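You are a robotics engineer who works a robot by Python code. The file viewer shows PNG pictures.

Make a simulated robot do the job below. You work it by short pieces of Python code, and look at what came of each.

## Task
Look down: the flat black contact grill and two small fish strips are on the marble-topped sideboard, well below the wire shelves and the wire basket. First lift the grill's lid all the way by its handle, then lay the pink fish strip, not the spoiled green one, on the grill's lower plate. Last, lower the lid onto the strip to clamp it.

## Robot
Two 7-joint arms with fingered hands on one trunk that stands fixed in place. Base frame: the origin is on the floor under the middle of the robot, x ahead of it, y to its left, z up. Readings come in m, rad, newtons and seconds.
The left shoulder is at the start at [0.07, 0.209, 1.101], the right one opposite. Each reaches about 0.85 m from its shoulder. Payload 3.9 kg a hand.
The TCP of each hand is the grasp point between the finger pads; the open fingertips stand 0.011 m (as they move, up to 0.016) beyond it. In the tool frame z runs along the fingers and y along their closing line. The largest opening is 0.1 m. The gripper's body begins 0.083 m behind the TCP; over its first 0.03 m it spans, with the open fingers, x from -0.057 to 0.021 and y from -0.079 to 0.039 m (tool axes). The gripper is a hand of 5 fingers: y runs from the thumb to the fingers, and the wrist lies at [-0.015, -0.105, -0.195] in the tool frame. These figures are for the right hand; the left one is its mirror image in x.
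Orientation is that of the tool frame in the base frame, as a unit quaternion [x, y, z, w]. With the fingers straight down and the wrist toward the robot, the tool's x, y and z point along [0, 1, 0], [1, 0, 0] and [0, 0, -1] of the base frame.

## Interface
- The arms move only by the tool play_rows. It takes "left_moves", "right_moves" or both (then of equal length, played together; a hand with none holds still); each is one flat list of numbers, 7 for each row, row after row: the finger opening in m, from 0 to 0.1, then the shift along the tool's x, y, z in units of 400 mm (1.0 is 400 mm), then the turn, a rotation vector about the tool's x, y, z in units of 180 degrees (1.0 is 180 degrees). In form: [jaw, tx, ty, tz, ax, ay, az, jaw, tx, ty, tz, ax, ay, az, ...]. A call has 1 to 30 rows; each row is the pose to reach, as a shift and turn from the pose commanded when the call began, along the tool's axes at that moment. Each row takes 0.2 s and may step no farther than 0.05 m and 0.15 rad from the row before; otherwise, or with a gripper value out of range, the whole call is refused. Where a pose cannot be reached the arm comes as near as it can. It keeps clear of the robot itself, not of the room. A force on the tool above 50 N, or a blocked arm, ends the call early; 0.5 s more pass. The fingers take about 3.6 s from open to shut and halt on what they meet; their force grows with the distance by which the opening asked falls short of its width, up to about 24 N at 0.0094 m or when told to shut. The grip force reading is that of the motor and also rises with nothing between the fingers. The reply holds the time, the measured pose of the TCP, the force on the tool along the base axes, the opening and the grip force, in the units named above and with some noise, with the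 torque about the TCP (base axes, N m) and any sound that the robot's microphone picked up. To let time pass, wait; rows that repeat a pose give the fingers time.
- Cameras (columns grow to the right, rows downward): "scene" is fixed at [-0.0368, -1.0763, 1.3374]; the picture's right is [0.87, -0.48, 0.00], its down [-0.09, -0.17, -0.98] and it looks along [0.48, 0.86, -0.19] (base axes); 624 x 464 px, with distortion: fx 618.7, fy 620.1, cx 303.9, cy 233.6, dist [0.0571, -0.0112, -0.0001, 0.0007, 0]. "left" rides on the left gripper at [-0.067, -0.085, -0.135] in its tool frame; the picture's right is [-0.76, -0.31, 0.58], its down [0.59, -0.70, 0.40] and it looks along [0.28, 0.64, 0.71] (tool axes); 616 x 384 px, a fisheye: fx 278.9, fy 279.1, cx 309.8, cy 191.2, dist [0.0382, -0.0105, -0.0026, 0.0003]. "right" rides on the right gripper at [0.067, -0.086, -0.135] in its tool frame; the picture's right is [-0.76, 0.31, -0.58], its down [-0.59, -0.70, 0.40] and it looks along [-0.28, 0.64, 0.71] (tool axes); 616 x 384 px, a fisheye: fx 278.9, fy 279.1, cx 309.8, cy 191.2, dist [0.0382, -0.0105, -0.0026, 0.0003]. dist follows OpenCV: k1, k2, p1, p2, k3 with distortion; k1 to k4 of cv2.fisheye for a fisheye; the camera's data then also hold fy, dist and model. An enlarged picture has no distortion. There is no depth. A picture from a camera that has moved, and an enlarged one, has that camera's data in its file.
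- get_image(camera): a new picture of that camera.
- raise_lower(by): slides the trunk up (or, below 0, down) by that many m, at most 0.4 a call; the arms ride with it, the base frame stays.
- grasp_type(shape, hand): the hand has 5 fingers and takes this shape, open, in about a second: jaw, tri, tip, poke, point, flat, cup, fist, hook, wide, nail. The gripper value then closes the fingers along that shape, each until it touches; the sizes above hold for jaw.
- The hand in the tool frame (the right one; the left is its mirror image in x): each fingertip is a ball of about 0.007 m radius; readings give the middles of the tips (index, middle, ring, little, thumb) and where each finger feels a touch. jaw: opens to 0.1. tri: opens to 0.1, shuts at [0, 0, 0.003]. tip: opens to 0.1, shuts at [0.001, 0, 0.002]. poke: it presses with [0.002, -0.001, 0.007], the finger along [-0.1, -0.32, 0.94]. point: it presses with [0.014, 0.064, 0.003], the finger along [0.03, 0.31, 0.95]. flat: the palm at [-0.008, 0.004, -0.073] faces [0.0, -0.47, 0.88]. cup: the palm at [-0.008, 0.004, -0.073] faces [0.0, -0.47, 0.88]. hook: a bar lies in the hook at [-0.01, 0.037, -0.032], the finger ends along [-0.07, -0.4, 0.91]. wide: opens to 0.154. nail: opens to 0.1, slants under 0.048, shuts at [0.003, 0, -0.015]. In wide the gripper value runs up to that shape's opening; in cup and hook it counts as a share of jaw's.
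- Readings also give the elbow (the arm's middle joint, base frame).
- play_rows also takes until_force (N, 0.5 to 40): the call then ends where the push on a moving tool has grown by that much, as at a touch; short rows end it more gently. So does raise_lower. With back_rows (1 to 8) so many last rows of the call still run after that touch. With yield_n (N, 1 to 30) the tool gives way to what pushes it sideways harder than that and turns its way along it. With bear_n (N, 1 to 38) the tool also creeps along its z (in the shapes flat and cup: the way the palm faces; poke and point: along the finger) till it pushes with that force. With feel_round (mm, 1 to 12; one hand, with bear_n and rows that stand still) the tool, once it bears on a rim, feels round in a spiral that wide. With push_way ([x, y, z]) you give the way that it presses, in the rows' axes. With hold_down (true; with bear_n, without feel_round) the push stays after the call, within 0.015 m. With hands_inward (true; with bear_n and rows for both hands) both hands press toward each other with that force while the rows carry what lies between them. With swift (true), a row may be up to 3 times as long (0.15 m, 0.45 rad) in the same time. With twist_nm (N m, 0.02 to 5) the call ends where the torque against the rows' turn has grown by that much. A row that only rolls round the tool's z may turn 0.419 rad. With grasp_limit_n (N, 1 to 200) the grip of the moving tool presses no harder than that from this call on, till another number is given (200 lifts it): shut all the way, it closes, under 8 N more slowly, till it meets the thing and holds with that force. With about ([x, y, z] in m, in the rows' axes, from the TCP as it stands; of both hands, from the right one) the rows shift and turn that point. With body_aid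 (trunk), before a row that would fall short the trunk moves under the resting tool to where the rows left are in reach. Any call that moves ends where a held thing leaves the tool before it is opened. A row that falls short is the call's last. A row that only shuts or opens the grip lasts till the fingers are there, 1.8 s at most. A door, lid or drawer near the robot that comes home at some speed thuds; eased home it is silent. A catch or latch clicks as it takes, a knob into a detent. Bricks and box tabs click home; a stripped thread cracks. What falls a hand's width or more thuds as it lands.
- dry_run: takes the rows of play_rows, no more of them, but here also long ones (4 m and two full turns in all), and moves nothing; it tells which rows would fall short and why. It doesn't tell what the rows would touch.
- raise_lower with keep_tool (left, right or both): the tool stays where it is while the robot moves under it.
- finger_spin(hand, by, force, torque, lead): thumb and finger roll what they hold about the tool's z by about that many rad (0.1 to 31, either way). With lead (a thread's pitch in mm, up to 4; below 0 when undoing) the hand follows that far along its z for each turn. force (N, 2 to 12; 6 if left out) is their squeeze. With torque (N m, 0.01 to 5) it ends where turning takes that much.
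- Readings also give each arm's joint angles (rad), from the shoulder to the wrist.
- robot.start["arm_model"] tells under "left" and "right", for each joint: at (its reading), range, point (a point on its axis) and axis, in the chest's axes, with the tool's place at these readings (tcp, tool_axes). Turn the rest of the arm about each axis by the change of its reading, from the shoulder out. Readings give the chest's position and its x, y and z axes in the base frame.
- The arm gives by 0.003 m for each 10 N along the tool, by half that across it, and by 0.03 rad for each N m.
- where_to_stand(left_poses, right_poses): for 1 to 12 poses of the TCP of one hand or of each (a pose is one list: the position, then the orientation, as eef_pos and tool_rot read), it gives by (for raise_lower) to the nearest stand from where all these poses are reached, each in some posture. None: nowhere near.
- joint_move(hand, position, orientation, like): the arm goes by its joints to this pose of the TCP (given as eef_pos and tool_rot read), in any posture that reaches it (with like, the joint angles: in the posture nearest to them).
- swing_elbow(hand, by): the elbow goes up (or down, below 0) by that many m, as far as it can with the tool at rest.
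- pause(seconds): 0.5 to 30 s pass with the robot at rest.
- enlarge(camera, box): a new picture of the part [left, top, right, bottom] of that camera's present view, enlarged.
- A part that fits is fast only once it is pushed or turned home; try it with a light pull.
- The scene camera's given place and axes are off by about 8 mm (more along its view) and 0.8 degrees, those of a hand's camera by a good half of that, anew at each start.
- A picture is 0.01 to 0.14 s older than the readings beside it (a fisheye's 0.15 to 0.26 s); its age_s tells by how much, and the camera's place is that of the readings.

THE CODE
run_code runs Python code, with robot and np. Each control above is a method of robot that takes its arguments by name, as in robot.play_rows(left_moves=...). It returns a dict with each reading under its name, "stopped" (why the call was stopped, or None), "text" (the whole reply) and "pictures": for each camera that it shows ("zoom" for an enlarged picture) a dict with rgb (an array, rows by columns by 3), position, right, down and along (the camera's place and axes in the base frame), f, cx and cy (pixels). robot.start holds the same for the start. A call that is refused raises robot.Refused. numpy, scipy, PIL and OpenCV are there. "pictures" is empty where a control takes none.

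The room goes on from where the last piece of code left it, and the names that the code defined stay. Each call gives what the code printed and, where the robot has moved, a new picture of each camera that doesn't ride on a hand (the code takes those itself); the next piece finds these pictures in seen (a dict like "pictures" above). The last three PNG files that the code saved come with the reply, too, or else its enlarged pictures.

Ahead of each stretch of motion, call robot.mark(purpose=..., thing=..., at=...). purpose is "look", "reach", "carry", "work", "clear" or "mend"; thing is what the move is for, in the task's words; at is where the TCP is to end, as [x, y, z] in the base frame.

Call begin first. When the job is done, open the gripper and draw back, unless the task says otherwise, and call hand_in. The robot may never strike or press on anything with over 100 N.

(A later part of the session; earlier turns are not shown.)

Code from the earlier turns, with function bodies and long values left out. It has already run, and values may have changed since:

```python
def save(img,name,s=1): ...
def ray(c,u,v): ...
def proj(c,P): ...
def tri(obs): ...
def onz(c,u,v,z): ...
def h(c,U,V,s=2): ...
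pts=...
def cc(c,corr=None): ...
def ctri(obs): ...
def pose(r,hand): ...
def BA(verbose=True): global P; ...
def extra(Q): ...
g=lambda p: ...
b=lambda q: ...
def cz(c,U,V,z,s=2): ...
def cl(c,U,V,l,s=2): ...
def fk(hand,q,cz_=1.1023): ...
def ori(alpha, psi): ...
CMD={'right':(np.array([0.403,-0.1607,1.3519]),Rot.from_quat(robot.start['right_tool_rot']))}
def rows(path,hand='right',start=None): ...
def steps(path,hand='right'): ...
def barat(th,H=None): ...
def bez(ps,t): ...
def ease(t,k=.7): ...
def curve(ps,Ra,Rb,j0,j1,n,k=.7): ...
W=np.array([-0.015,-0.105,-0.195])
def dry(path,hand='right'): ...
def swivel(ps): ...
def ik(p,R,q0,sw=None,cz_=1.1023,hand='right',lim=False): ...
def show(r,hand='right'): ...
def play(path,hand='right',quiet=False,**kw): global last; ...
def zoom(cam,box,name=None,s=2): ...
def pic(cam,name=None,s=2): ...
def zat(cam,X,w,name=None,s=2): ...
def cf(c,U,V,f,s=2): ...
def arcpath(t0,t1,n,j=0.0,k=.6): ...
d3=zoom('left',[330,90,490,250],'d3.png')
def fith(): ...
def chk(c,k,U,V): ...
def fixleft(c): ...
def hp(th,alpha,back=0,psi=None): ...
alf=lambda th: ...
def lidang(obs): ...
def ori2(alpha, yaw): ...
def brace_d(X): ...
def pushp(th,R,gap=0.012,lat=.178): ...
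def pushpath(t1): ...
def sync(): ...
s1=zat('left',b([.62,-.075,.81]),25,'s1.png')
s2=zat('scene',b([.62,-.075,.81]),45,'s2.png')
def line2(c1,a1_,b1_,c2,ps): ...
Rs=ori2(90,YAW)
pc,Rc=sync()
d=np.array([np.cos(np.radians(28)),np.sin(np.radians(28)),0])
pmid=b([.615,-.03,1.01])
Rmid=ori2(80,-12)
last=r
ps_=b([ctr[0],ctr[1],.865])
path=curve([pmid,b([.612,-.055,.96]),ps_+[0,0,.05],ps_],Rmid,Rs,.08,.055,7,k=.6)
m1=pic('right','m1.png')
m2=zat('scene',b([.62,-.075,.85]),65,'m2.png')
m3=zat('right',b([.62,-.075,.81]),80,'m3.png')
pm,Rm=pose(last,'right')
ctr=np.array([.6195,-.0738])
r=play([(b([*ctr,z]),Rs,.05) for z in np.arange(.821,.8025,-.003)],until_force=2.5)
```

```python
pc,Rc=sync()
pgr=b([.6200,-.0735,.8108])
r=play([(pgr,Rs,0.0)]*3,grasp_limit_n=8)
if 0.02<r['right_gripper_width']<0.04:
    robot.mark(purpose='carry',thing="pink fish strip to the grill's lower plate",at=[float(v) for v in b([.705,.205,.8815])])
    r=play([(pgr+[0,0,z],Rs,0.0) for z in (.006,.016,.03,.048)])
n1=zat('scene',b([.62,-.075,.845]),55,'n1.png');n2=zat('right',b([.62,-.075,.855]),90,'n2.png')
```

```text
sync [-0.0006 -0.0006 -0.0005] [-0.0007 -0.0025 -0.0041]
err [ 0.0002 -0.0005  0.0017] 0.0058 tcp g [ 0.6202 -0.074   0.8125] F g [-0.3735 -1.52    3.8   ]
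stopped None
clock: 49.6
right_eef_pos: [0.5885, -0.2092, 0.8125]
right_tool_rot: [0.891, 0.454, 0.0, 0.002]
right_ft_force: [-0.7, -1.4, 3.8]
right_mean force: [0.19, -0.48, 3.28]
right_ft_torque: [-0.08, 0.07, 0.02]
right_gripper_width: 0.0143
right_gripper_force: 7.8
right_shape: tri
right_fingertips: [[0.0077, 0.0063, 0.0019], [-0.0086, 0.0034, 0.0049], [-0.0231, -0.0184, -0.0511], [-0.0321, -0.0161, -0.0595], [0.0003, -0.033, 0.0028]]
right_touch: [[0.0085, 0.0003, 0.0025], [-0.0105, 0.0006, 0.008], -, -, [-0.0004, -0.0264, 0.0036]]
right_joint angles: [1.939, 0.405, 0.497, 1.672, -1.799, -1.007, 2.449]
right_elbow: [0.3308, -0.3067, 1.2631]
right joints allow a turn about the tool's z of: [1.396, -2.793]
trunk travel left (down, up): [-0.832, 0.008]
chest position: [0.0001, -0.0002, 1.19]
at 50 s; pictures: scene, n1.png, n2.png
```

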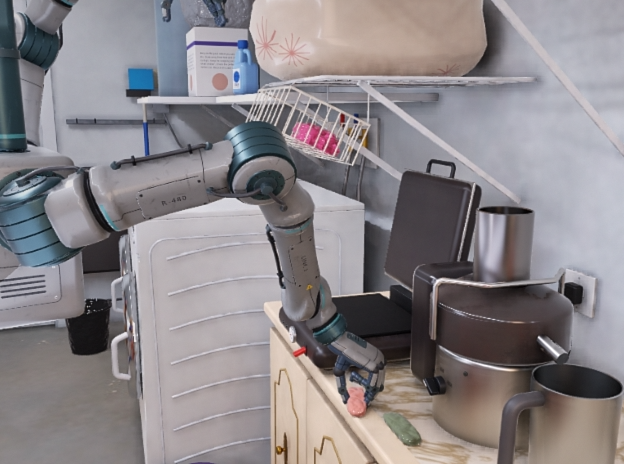

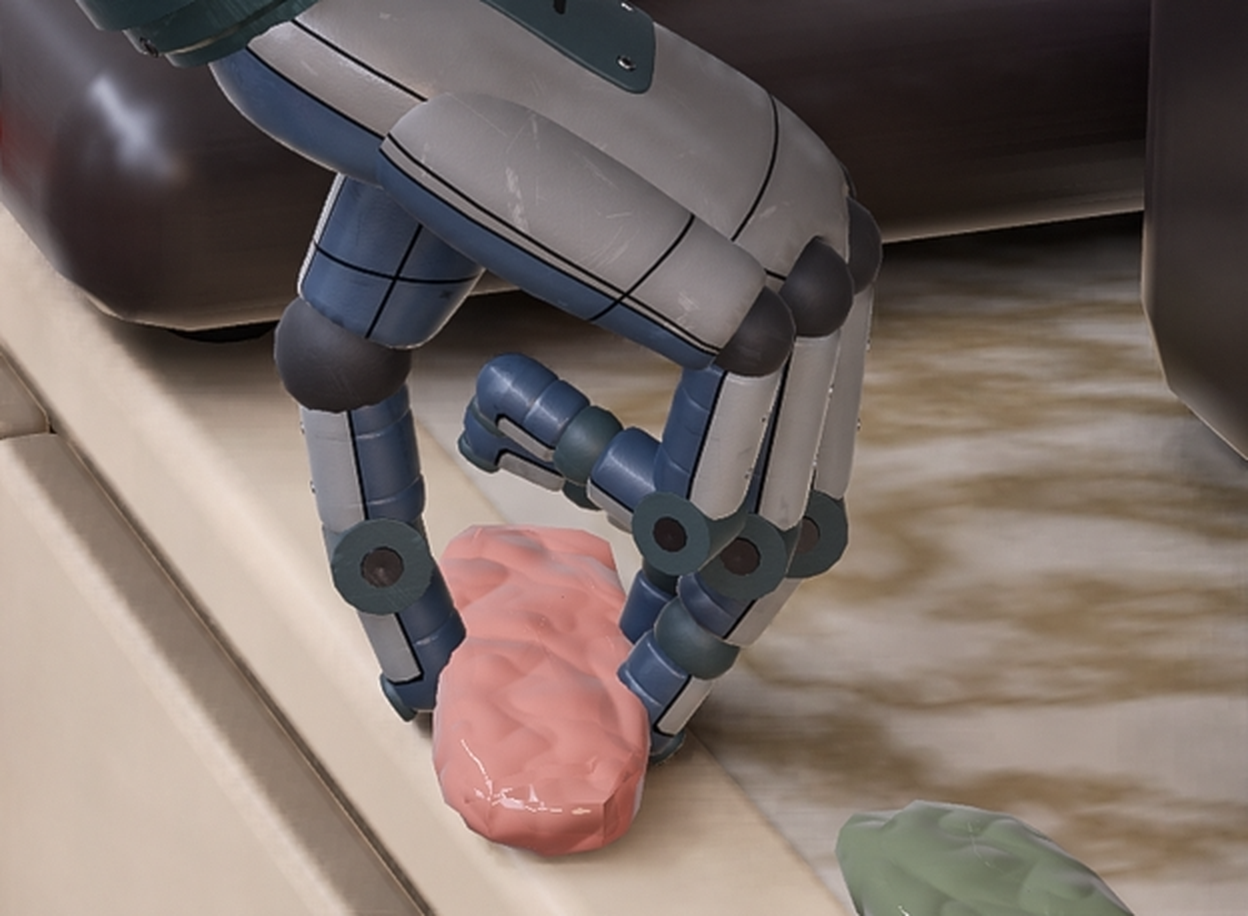

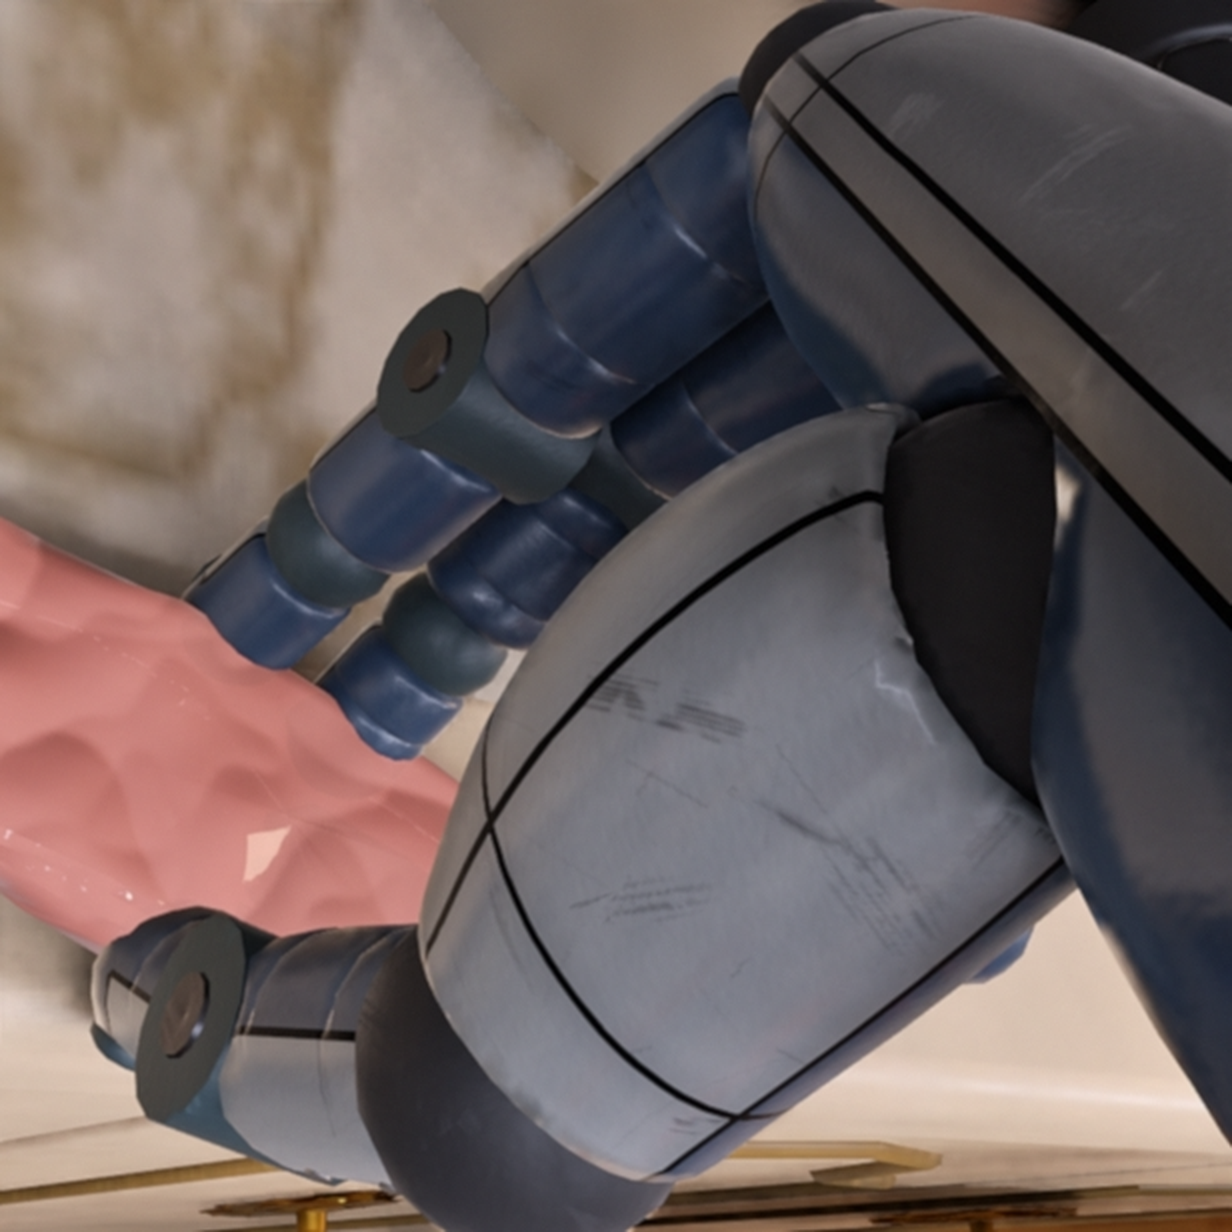

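```python
robot.mark(purpose='carry',thing="pink fish strip to the grill's lower plate",at=[float(v) for v in b([.712,.20,.8825])])
r=play([(pgr+b([z*.2,0,z]),Rs,0.0) for z in (.005,.012,.022,.036)],grasp_limit_n=6)
n1=zat('scene',b([.62,-.075,.845]),55,'n1.png');n2=zat('right',b([.61,-.07,.84]),90,'n2.png')
```

```text
err [-0.      0.0001  0.0003] 0.0046 tcp g [ 0.6272 -0.0734  0.8471] F g [ 0.2576  0.6735 -1.5   ]
stopped None
clock: 50.9
right_eef_pos: [0.5955, -0.2101, 0.8471]
right_tool_rot: [0.891, 0.454, 0.001, 0.0]
right_ft_force: [0.4, 0.6, -1.5]
right_ft_torque: [0.0, -0.02, 0.01]
right_gripper_width: 0.0135
right_gripper_force: 6.2
right_shape: tri
right_fingertips: [[0.0082, 0.0046, 0.002], [-0.0074, 0.0044, 0.0046], [-0.0226, -0.0201, -0.0552], [-0.0328, -0.0167, -0.0627], [-0.0006, -0.0323, 0.0029]]
right_touch: [[0.0089, 0.0003, 0.0018], [-0.0075, -0.001, 0.0051], -, -, [-0.0007, -0.0256, 0.0031]]
right_joint angles: [2.028, 0.422, 0.499, 1.702, -1.717, -1.014, 2.372]
right_elbow: [0.3235, -0.3131, 1.2857]
right joints allow a turn about the tool's z of: [1.396, -2.793]
trunk travel left (down, up): [-0.832, 0.008]
chest position: [-0.0002, 0.0011, 1.1892]
at 51 s; pictures: scene, n1.png, n2.png
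```

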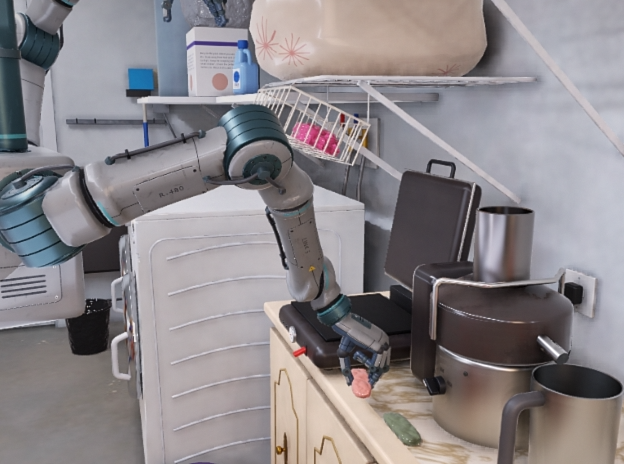

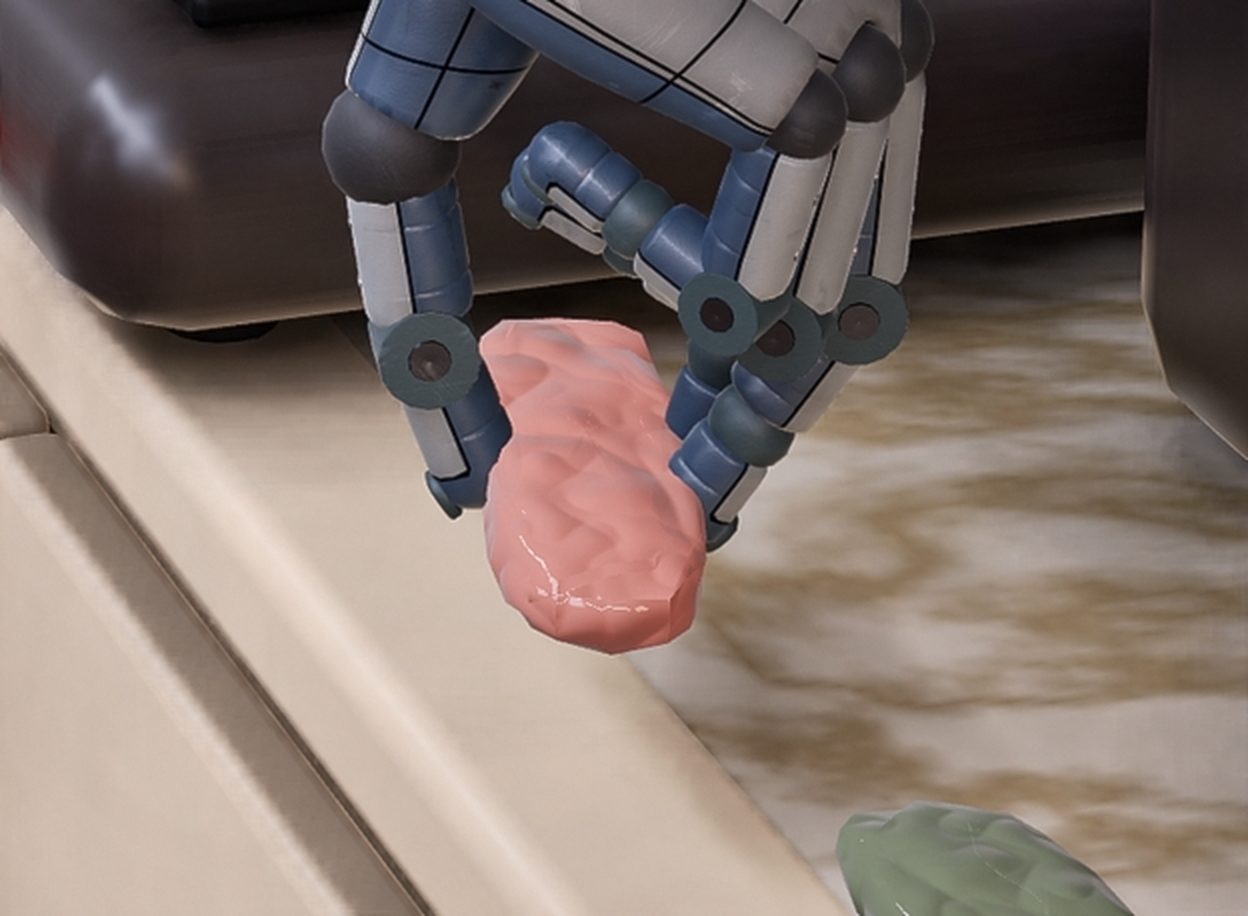

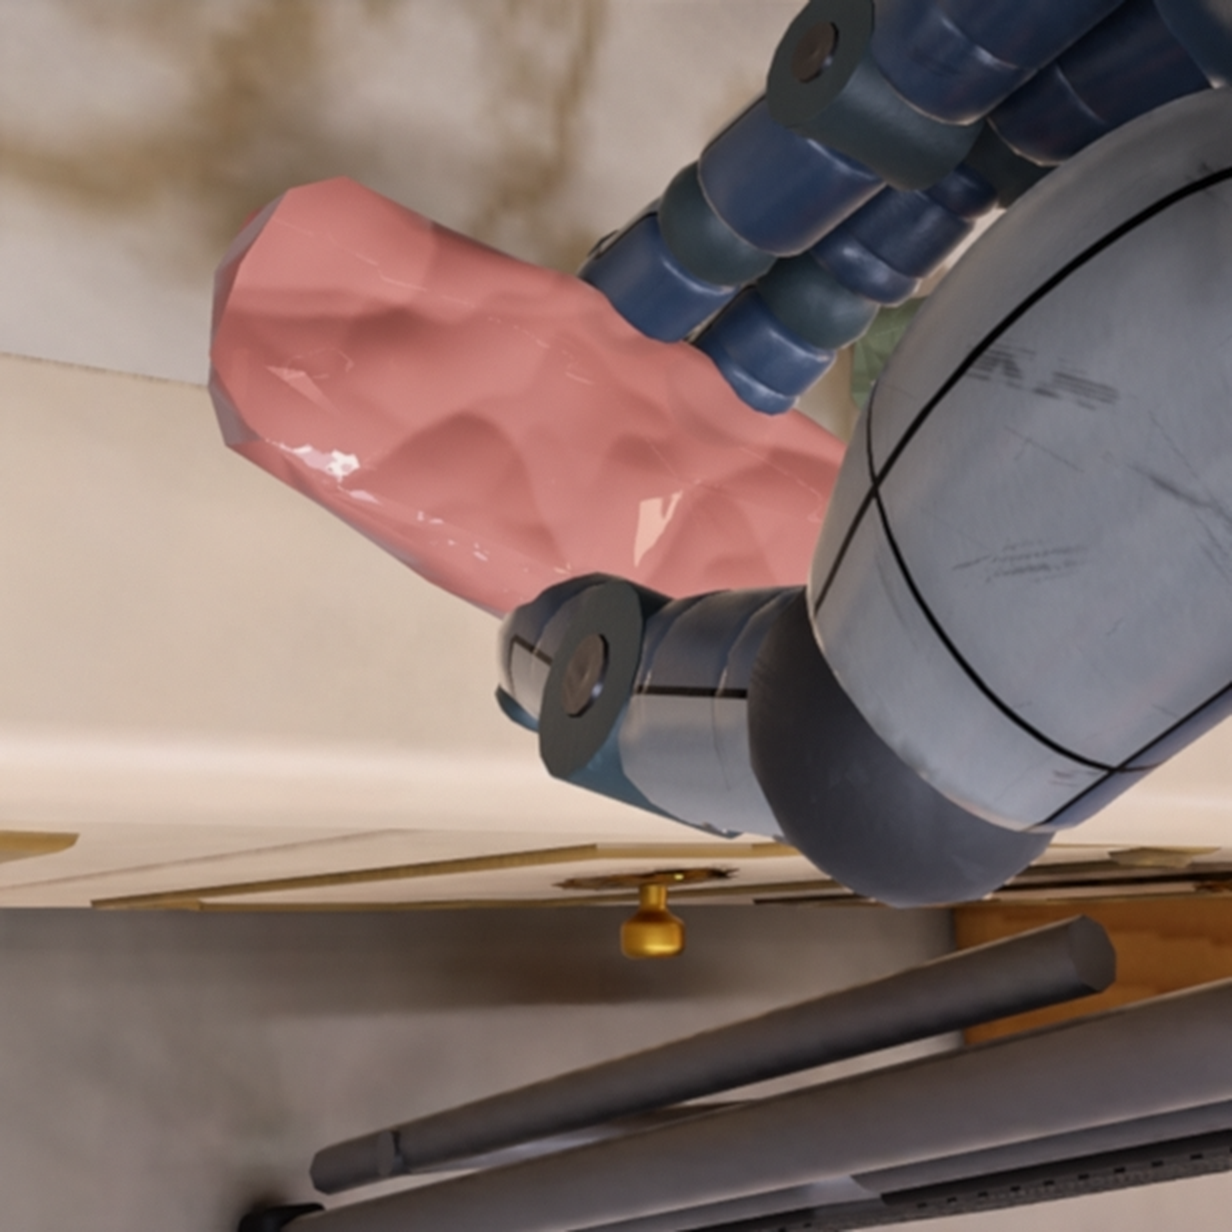

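```python
Rpl=ori2(88,10);ppl=b([.70,.198,.8825])+Rpl.apply([0,.014,0])
pc,Rc=CMD['right']
path=curve([pc,b([.635,-.075,.97]),ppl+b([-.02,-.04,.075]),ppl+[0,0,.012]],Rc,Rpl,0,0,14,k=.5)
for p,R,j in path: print(g(p),g(p+R.apply([.05,-.014,.012])),round(np.linalg.norm(p+R.apply(W)-[.07,-.2087,1.19]),3))
down=[(ppl+[0,0,z],Rpl,0.0) for z in (.009,.006,.003,0.0005,-.002,-.004)]
print(steps(path));t=robot.dry_run(right_moves=rows(path+down))['text'];print(t)
if t.startswith('every row'):
    r=play(path,quiet=True);print(r['stopped'],r['right_gripper_width'],r.get('right_touch'))
    if not r['stopped']:
        r=play(down,until_force=2.5)
n1=zat('scene',ppl,60,'n1.png');n2=pic('right','n2.png')
```

```text
[ 0.6285 -0.0724  0.862 ] [ 0.6339 -0.0208  0.85  ] 0.454
[ 0.6309 -0.0674  0.8795] [ 0.6347 -0.0156  0.8675] 0.451
[ 0.6349 -0.0566  0.8974] [ 0.6367 -0.0047  0.8854] 0.451
[ 0.6405 -0.0391  0.9137] [0.6401 0.0128 0.9017] 0.457
[ 0.6478 -0.0149  0.9269] [0.6449 0.0369 0.9148] 0.467
[0.6564 0.0147 0.936 ] [0.651  0.0663 0.924 ] 0.483
[0.6659 0.0479 0.9407] [0.6579 0.0992 0.9286] 0.503
[0.6757 0.0821 0.941 ] [0.6651 0.1328 0.9288] 0.525
[0.6851 0.1146 0.9373] [0.672  0.1648 0.9251] 0.547
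[0.6937 0.1432 0.9306] [0.6783 0.1927 0.9183] 0.568
[0.701  0.1663 0.9218] [0.6835 0.2151 0.9095] 0.586
[0.7068 0.1832 0.9121] [0.6874 0.2313 0.8997] 0.599
[0.711  0.1942 0.9028] [0.6901 0.2416 0.8904] 0.609
[0.7138 0.2004 0.895 ] [0.6917 0.2473 0.8825] 0.615
[0.0355 0.0513]
every row is in reach
right fingertips at the last pose, as now bent (base frame): [[0.746, 0.046, 0.878], [0.744, 0.03, 0.875], [0.717, 0.016, 0.934], [0.72, 0.007, 0.942], [0.708, 0.038, 0.875]]
err [-0.0002  0.0012  0.0021] 0.0052 tcp g [0.7136 0.2016 0.8971] F g [-0.7673 -0.6865  0.    ]
None 0.0128 [[0.0093, 0.0, 0.0025], [-0.0082, -0.0012, 0.0051], None, None, [-0.0006, -0.0271, 0.0022]]
err [-0.0001  0.001   0.0051] 0.0037 tcp g [0.7136 0.2014 0.8841] F g [ 0.6035  0.957  -0.7   ]
stopped stopped in row 6 (right hand): the force on the tool changed by as much as was asked; the commanded pose now lies on the row's line, as far along as the tool got
clock: 55.7
right_eef_pos: [0.7405, 0.0388, 0.8841]
right_tool_rot: [0.725, 0.689, 0.011, 0.012]
right_ft_force: [0.8, 0.8, -0.7]
right_ft_torque: [0.02, 0.02, -0.01]
right_gripper_width: 0.0138
right_gripper_force: 6.4
right_shape: tri
right_fingertips: [[0.0086, 0.0064, 0.0021], [-0.0091, 0.0025, 0.0045], [-0.0226, -0.0201, -0.0552], [-0.0328, -0.0167, -0.0627], [0.001, -0.0317, 0.003]]
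right_touch: [[0.01, 0.001, 0.0005], [-0.0088, -0.0019, 0.0043], -, -, [0.0012, -0.0275, 0.0039]]
right_joint angles: [1.573, -0.164, 0.897, 0.56, -1.337, -0.89, 1.243]
right_elbow: [0.3507, -0.1372, 1.1705]
right joints allow a turn about the tool's z of: [0.175, -0.698]
trunk travel left (down, up): [-0.831, 0.009]
chest position: [0.0011, 0.0001, 1.1887]
stopped in row 6 (right hand): the force on the tool changed by as much as was asked; the commanded pose now lies on the row's line, as far along as the tool got
at 56 s; pictures: scene, n1.png, n2.png
```

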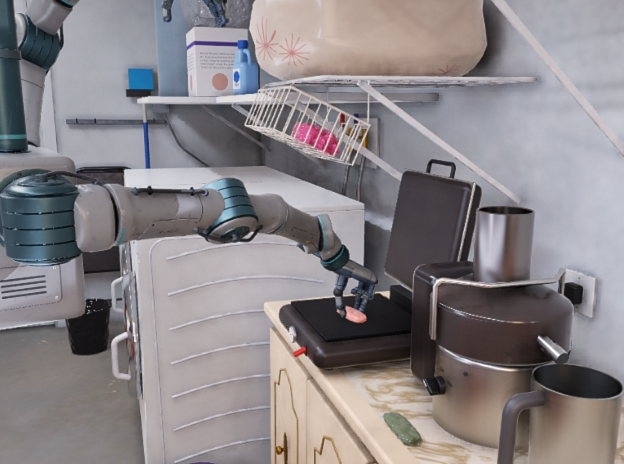

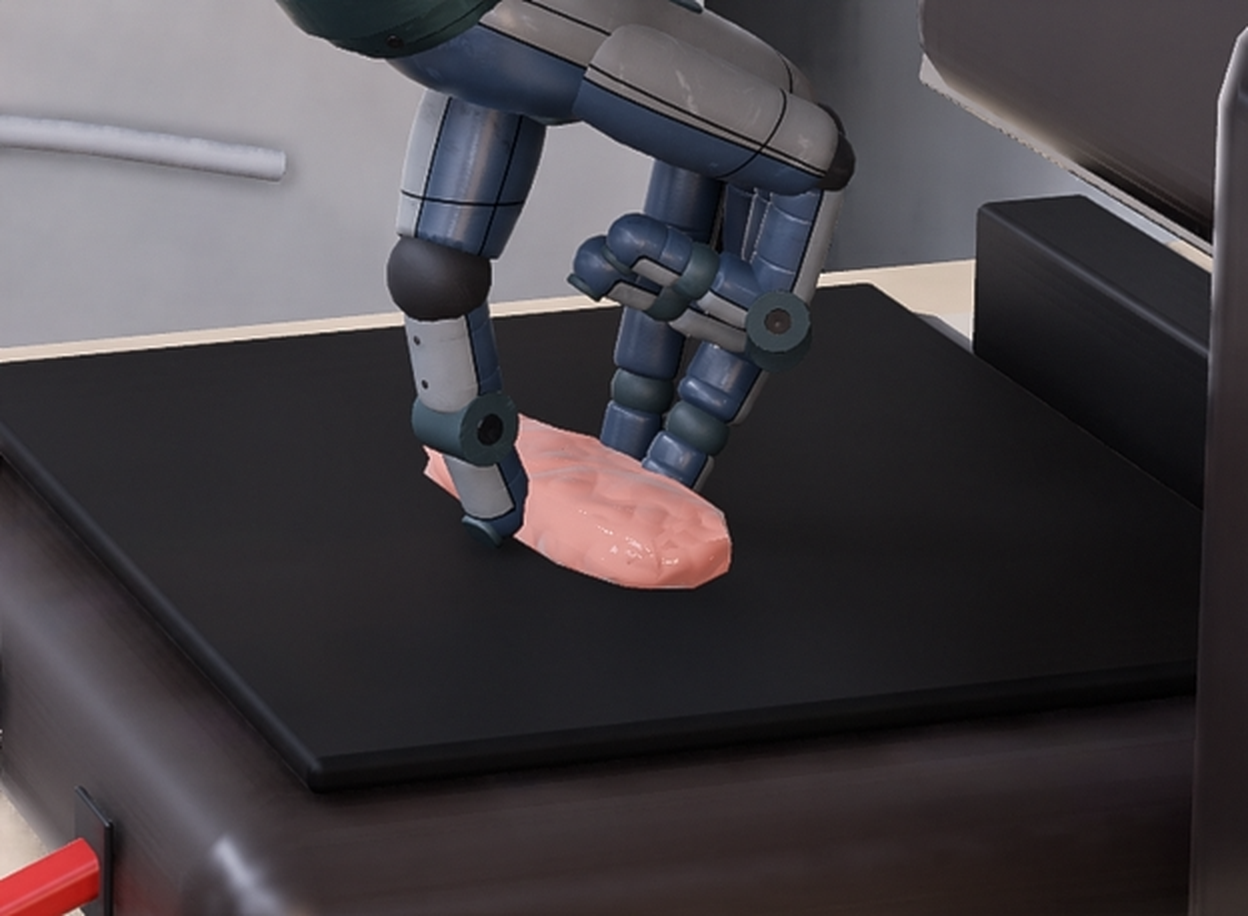

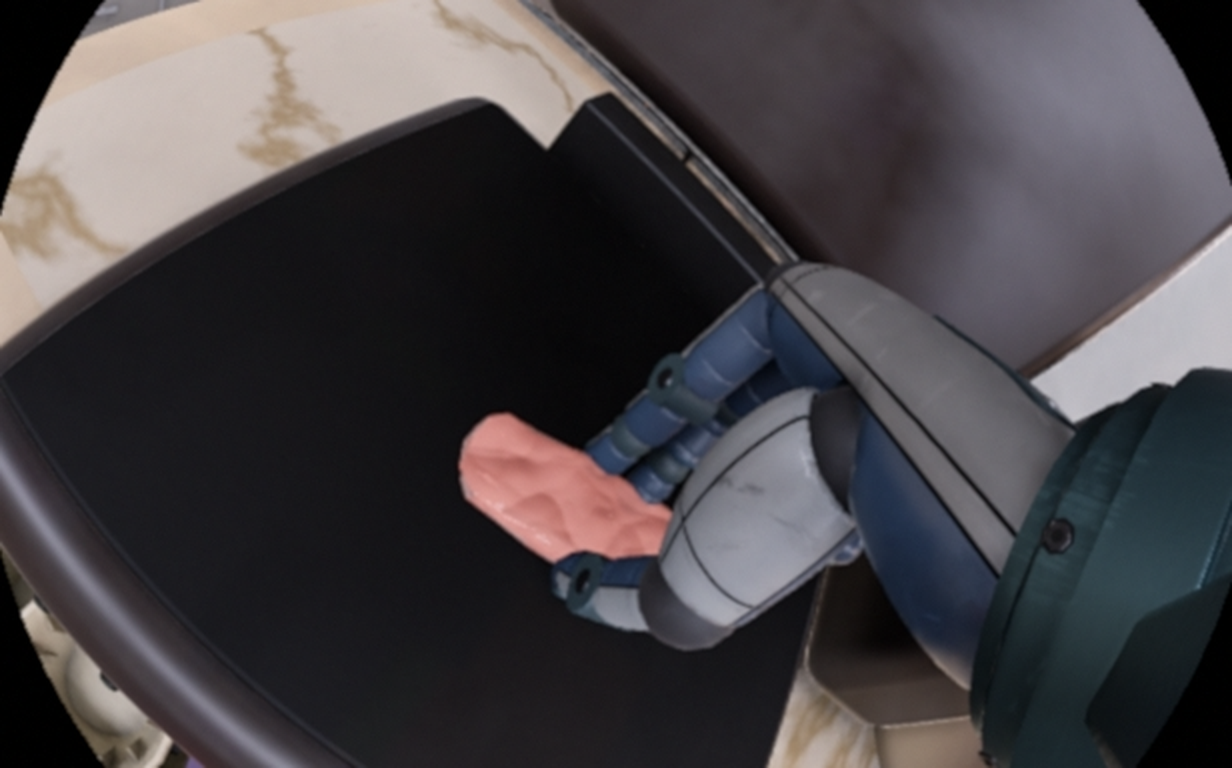

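```python
TIP=np.array([-0.0108,0.1025,-0.0223]);IDX=np.array([0.012,0.0916,-0.0274])
Rh=ori2(53,21.5)
tp=lambda X,R=Rh: b(X)-R.apply(TIP)
pc,Rc=sync()
ppre=tp([.862,.156,1.230])
rel=[(pc+[0,0,.0005],Rc,.062)]
up=[(pc+b([-.001,0,.010]),Rc,.062),(pc+b([-.003,0,.028]),Rc,.062)]
up+=curve([up[-1][0],b([.705,.19,1.0]),b([.73,.135,1.13]),ppre],Rc,Rh,.065,.1,11,k=.3)
for p,R,j in up: print(g(p),g(p+R.apply(W)),g(p+R.apply([.075,-.086,-.14])))
print(steps(up))
t=robot.dry_run(right_moves=rows(up+[(tp([.90,.158,1.229]),Rh,.1),(tp([.932,.159,1.228]),Rh,.1),(tp([.932,.165,1.218]),Rh,.1)]))['text'];print(t)
if t.startswith('every row'):
    robot.mark(purpose='clear',thing='pink fish strip',at=[float(v) for v in up[1][0]])
    r=play([(pc,Rc,.062)],grasp_limit_n=200)
    n1=zat('scene',ppl,60,'n1.png')
```

```text
sync [-0.0002 -0.0007  0.0001] [-0.002   0.0005 -0.0023]
[0.7125 0.2007 0.8942] [0.6051 0.1666 1.0854] [0.6101 0.2589 1.0311]
[0.7105 0.2007 0.9122] [0.6031 0.1666 1.1034] [0.6081 0.2589 1.0491]
[0.7098 0.1978 0.9314] [0.595  0.16   1.1176] [0.601  0.2529 1.0646]
[0.7101 0.193  0.955 ] [0.5871 0.1508 1.1349] [0.5941 0.2445 1.0835]
[0.7121 0.1864 0.9823] [0.5803 0.1391 1.1545] [0.5883 0.2338 1.105 ]
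[0.716  0.1782 1.0118] [0.5754 0.1255 1.1753] [0.5844 0.2211 1.1278]
[0.7222 0.1691 1.0419] [0.5731 0.1108 1.1956] [0.583  0.2075 1.1504]
[0.7308 0.1602 1.0707] [0.5737 0.0962 1.2139] [0.5844 0.1938 1.171 ]
[0.7415 0.1522 1.0965] [0.5774 0.0826 1.2288] [0.5886 0.1812 1.1882]
[0.7539 0.146  1.1178] [0.5838 0.0712 1.2392] [0.5954 0.1706 1.2009]
[0.7675 0.1421 1.1339] [0.5925 0.0624 1.2447] [0.6043 0.1626 1.2086]
[0.7813 0.1406 1.1446] [0.6024 0.0565 1.2456] [0.6144 0.1574 1.2115]
[0.7944 0.141  1.1505] [0.6127 0.0533 1.243 ] [0.6246 0.1547 1.2106]
[0.032  0.0671]
every row is in reach
right fingertips at the last pose, as now bent (base frame): [[0.881, -0.035, 1.141], [0.882, -0.053, 1.137], [0.831, -0.075, 1.17], [0.83, -0.084, 1.179], [0.853, -0.048, 1.117]]
err [0.0004 0.0006 0.    ] 0.0039 tcp g [0.7139 0.2013 0.8842] F g [ 0.7932 -0.333  -0.5   ]
stopped None
clock: 57.2
right_eef_pos: [0.7407, 0.0386, 0.8842]
right_tool_rot: [0.725, 0.689, 0.012, 0.011]
right_ft_force: [0.7, -0.5, -0.5]
right_mean force: [-0.1, 0.13, 0.29]
right_ft_torque: [-0.02, -0.02, -0.01]
right_gripper_width: 0.0635
right_gripper_force: 0.0
right_shape: tri
right_fingertips: [[0.0087, 0.0377, 0.0042], [-0.0091, 0.0381, 0.0036], [-0.0243, -0.0163, -0.0405], [-0.032, -0.0157, -0.0493], [0.0001, -0.0388, 0.0032]]
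right_joint angles: [1.573, -0.164, 0.895, 0.56, -1.339, -0.888, 1.244]
right_elbow: [0.3507, -0.1372, 1.1705]
right joints allow a turn about the tool's z of: [0.175, -0.698]
trunk travel left (down, up): [-0.831, 0.009]
chest position: [0.0011, 0.0001, 1.1887]
at 57 s; pictures: scene, n1.png
```

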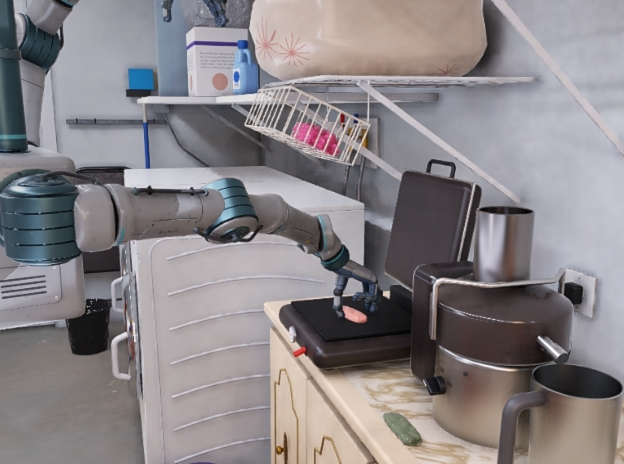

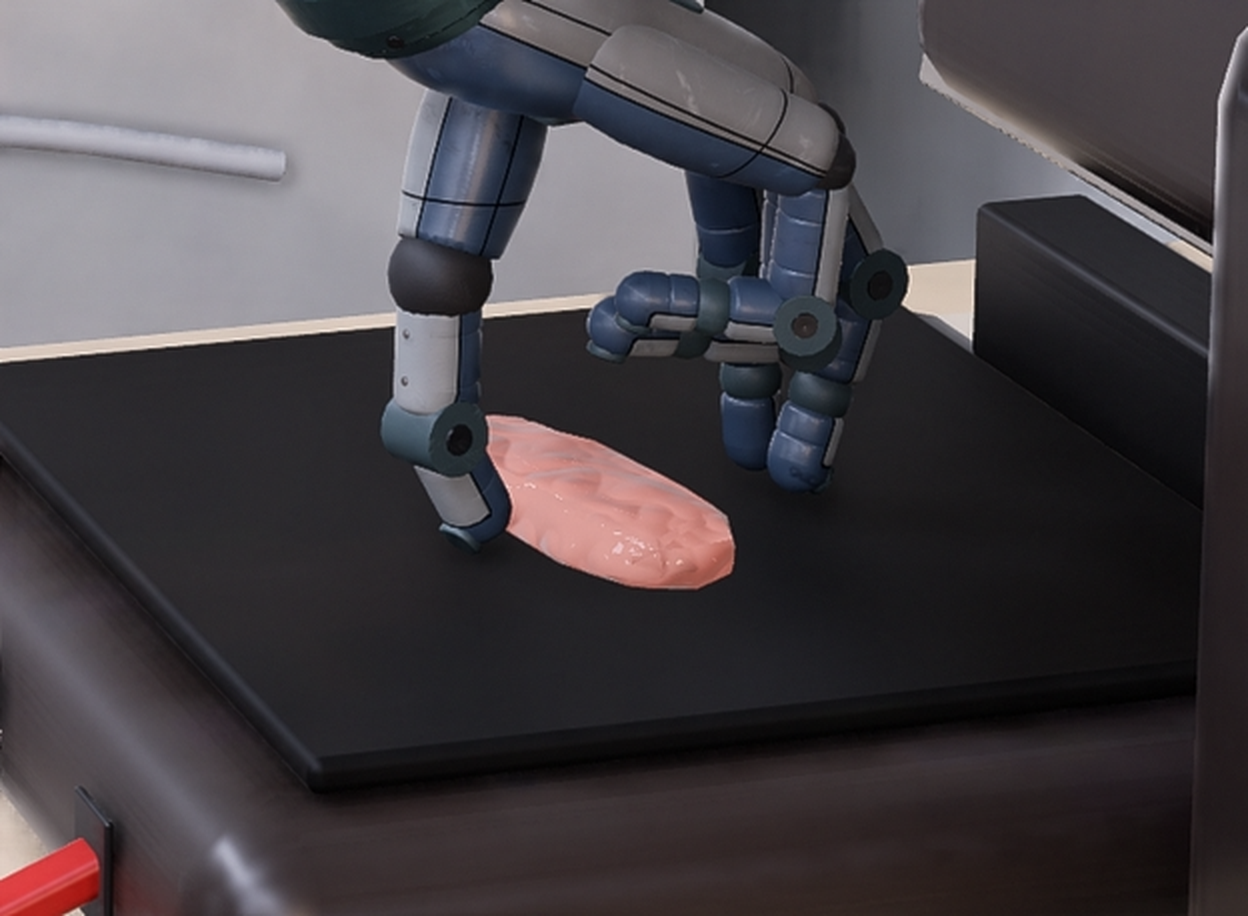

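```python
up=[(pc+b([-.005,-.001,.008]),Rc,.07),(pc+b([-.008,-.002,.028]),Rc,.075)]
up+=curve([up[-1][0],b([.70,.19,1.0]),b([.73,.135,1.13]),ppre],Rc,Rh,.08,.1,10,k=.3)
print(steps(up));dry(up)
robot.mark(purpose='reach',thing="grill lid's handle",at=[float(v) for v in tp([.932,.163,1.222])])
r=play(up,quiet=True);print(r['stopped'])
r=robot.grasp_type(shape='flat',hand='right');last=r
path=[(tp(X),Rh,.1) for X in ([.876,.156,1.229],[.892,.156,1.228],[.905,.156,1.227])]
r=play(path)
pm,Rm=pose(r,'right');print(g(pm+Rm.apply(r['right_fingertips'])))
k1=zat('scene',b([.925,.18,1.21]),28,'k1.png');k2=zat('left',b([.92,.18,1.21]),28,'k2.png');k3=zat('left',b([.72,.21,.87]),55,'k3.png')
```

```text
[0.0353 0.0735]
every row is in reach
err [-0.     -0.0006  0.0013] 0.005 tcp g [0.7943 0.1403 1.1518] F g [-0.5723 -0.6423 -0.1   ]
None
err [ 0.0012  0.001  -0.0004] 0.0047 tcp g [0.8386 0.1419 1.1471] F g [-0.8594  0.6256  0.2   ]
stopped None
clock: 62.1
right_eef_pos: [0.8492, -0.0468, 1.1471]
right_tool_rot: [0.619, 0.72, 0.239, 0.206]
right_ft_force: [-0.7, 0.8, 0.2]
right_ft_torque: [0.02, 0.02, -0.02]
right_gripper_width: 0.0
right_gripper_force: 0.1
right_shape: flat
right_fingertips: [[0.0122, 0.0922, -0.027], [-0.0101, 0.1025, -0.0222], [-0.0317, 0.093, -0.0259], [-0.0549, 0.0727, -0.0387], [0.0409, 0.0551, -0.0455]]
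right_joint angles: [2.005, 0.101, 0.71, 0.846, -1.918, -0.337, 1.466]
right_elbow: [0.3416, -0.2158, 1.2897]
right joints allow a turn about the tool's z of: [0.873, 0.0]
trunk travel left (down, up): [-0.831, 0.009]
chest position: [0.0012, 0.0001, 1.1887]
[[0.8878 0.1744 1.2239]
 [0.9063 0.1577 1.2262]
 [0.905  0.134  1.2235]
 [0.8912 0.1037 1.2217]
 [0.8394 0.1862 1.2165]]
at 62 s; pictures: scene, k1.png, k2.png, k3.png
```

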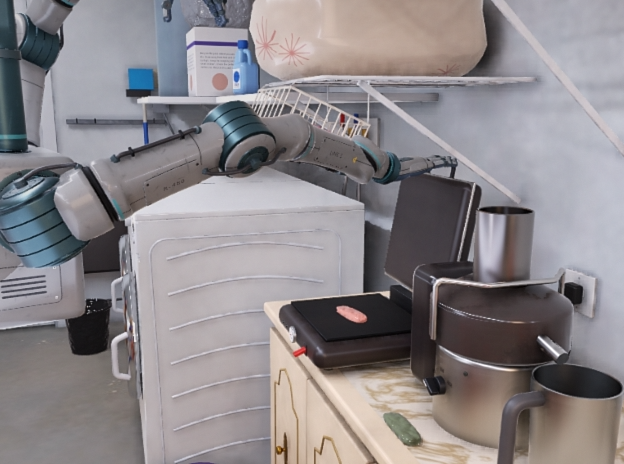

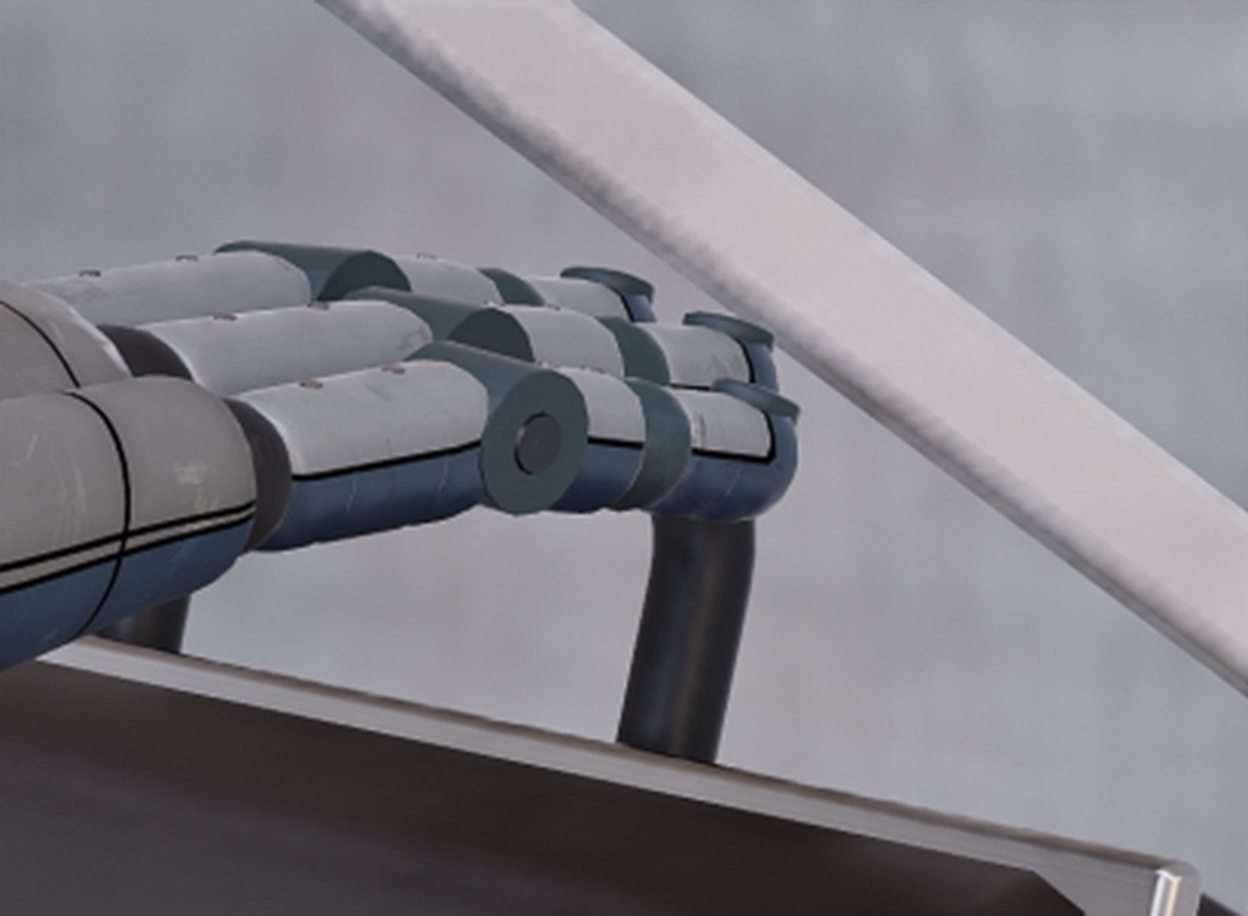

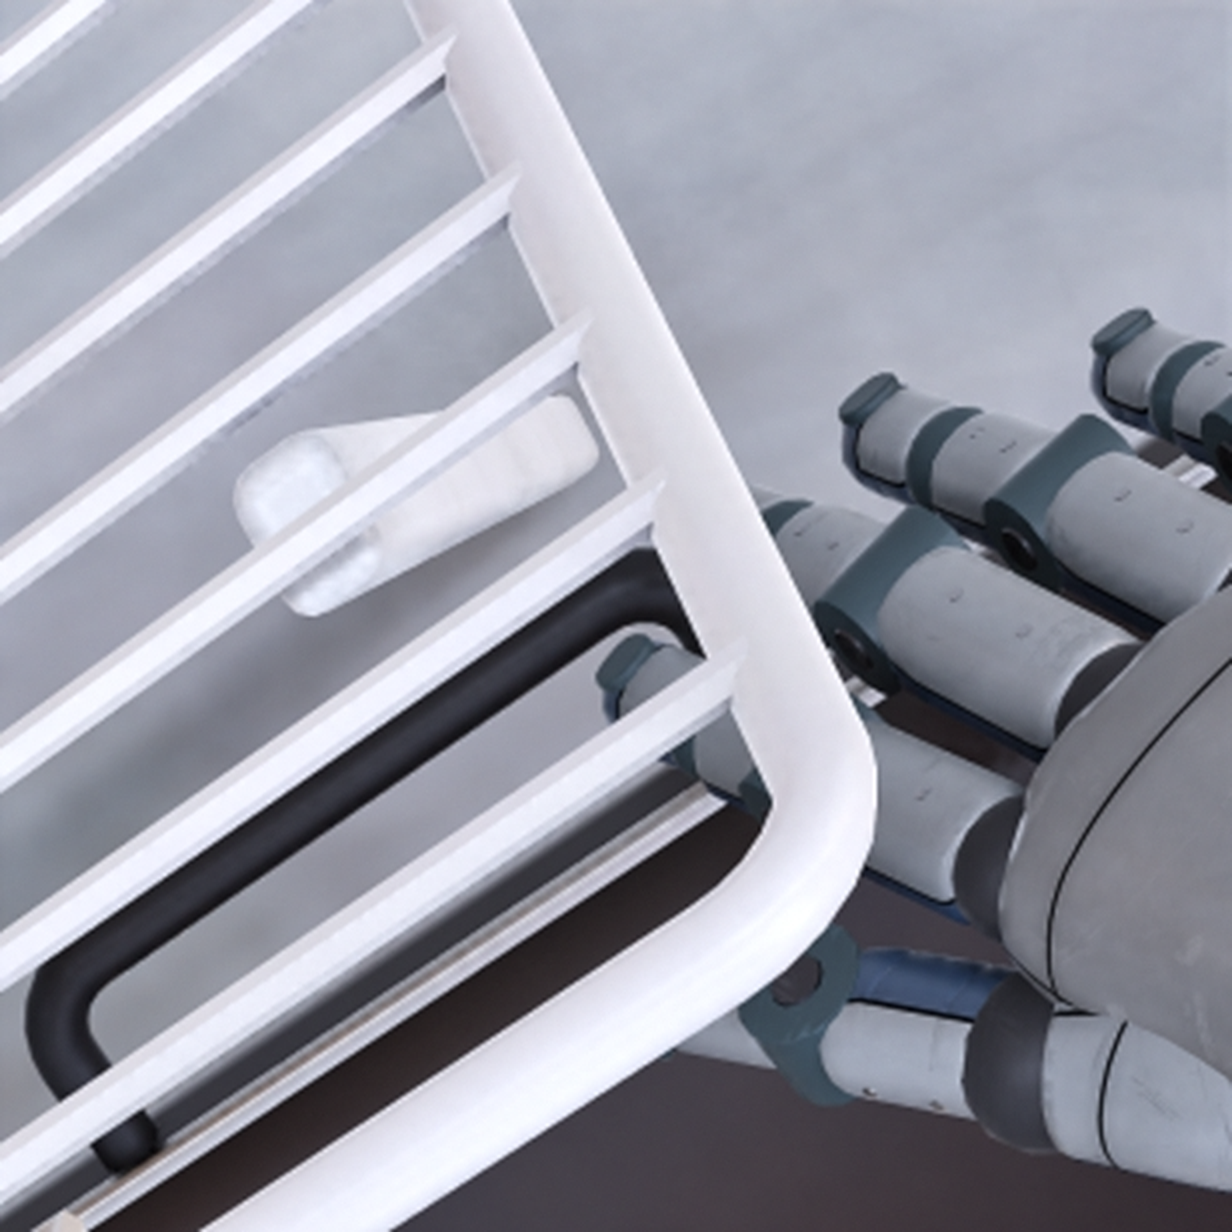

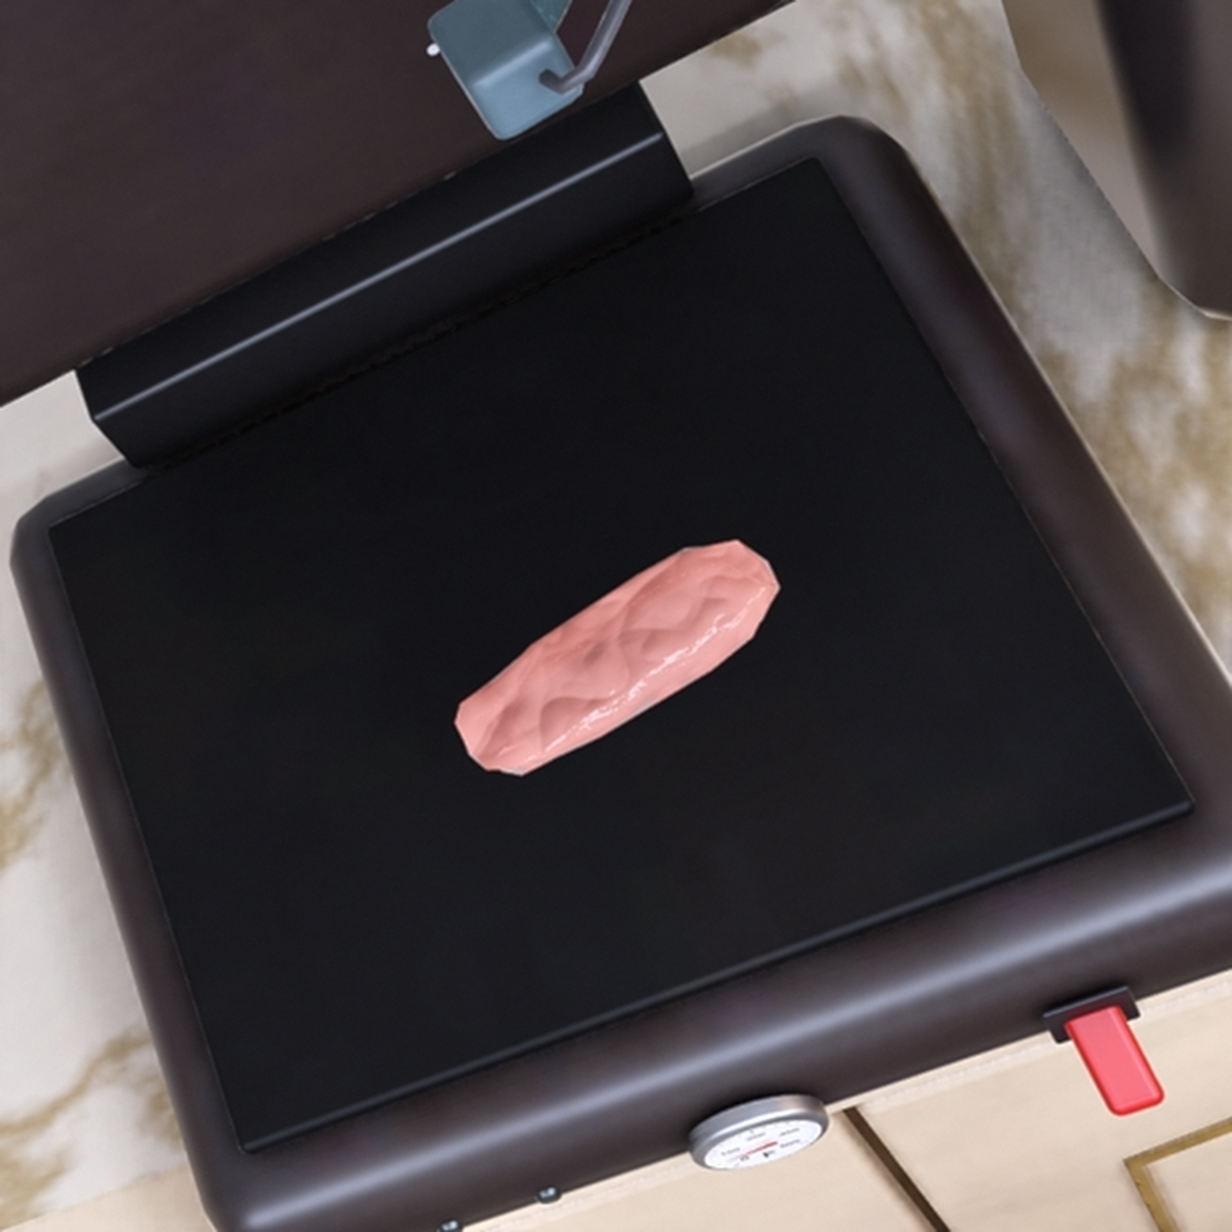

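```python
path=[(tp(X),Rh,.1) for X in ([.915,.156,1.2262],[.924,.156,1.2255],[.931,.157,1.2245],[.933,.1585,1.222],[.9325,.160,1.2195],[.932,.1615,1.217],[.9315,.163,1.2145],[.931,.1645,1.212])]
dry(path)
r=play(path,until_force=6)
pm,Rm=pose(r,'right');print(g(pm+Rm.apply(r['right_fingertips'])))
k1=zat('scene',b([.925,.18,1.21]),28,'k1.png');k2=zat('left',b([.92,.18,1.21]),28,'k2.png')
```

```text
every row is in reach
err [ 0.0001 -0.0003  0.0009] 0.0062 tcp g [0.8635 0.1491 1.1334] F g [ 0.3939 -0.8336  2.    ]
stopped None
clock: 64.6
right_eef_pos: [0.8751, -0.0453, 1.1334]
right_tool_rot: [0.62, 0.718, 0.24, 0.207]
right_ft_force: [0.2, -0.9, 2.0]
right_ft_torque: [0.09, -0.16, -0.09]
right_gripper_width: 0.0
right_gripper_force: 0.1
right_shape: flat
right_fingertips: [[0.0112, 0.0923, -0.0267], [-0.012, 0.103, -0.0237], [-0.0317, 0.093, -0.0259], [-0.0549, 0.0727, -0.0387], [0.0401, 0.0563, -0.0449]]
right_touch: [-, [-0.0068, 0.0981, -0.0241], -, -, -]
right_joint angles: [1.81, -0.005, 0.808, 0.48, -1.522, -0.305, 0.932]
right_elbow: [0.3538, -0.1841, 1.2382]
right joints allow a turn about the tool's z of: [0.349, 0.0]
trunk travel left (down, up): [-0.831, 0.009]
chest position: [-0.0005, -0.001, 1.1876]
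[[0.9133 0.1804 1.2102]
 [0.9313 0.1625 1.2142]
 [0.9297 0.1407 1.21  ]
 [0.9158 0.1105 1.208 ]
 [0.8658 0.193  1.2031]]
at 65 s; pictures: scene, k1.png, k2.png
```

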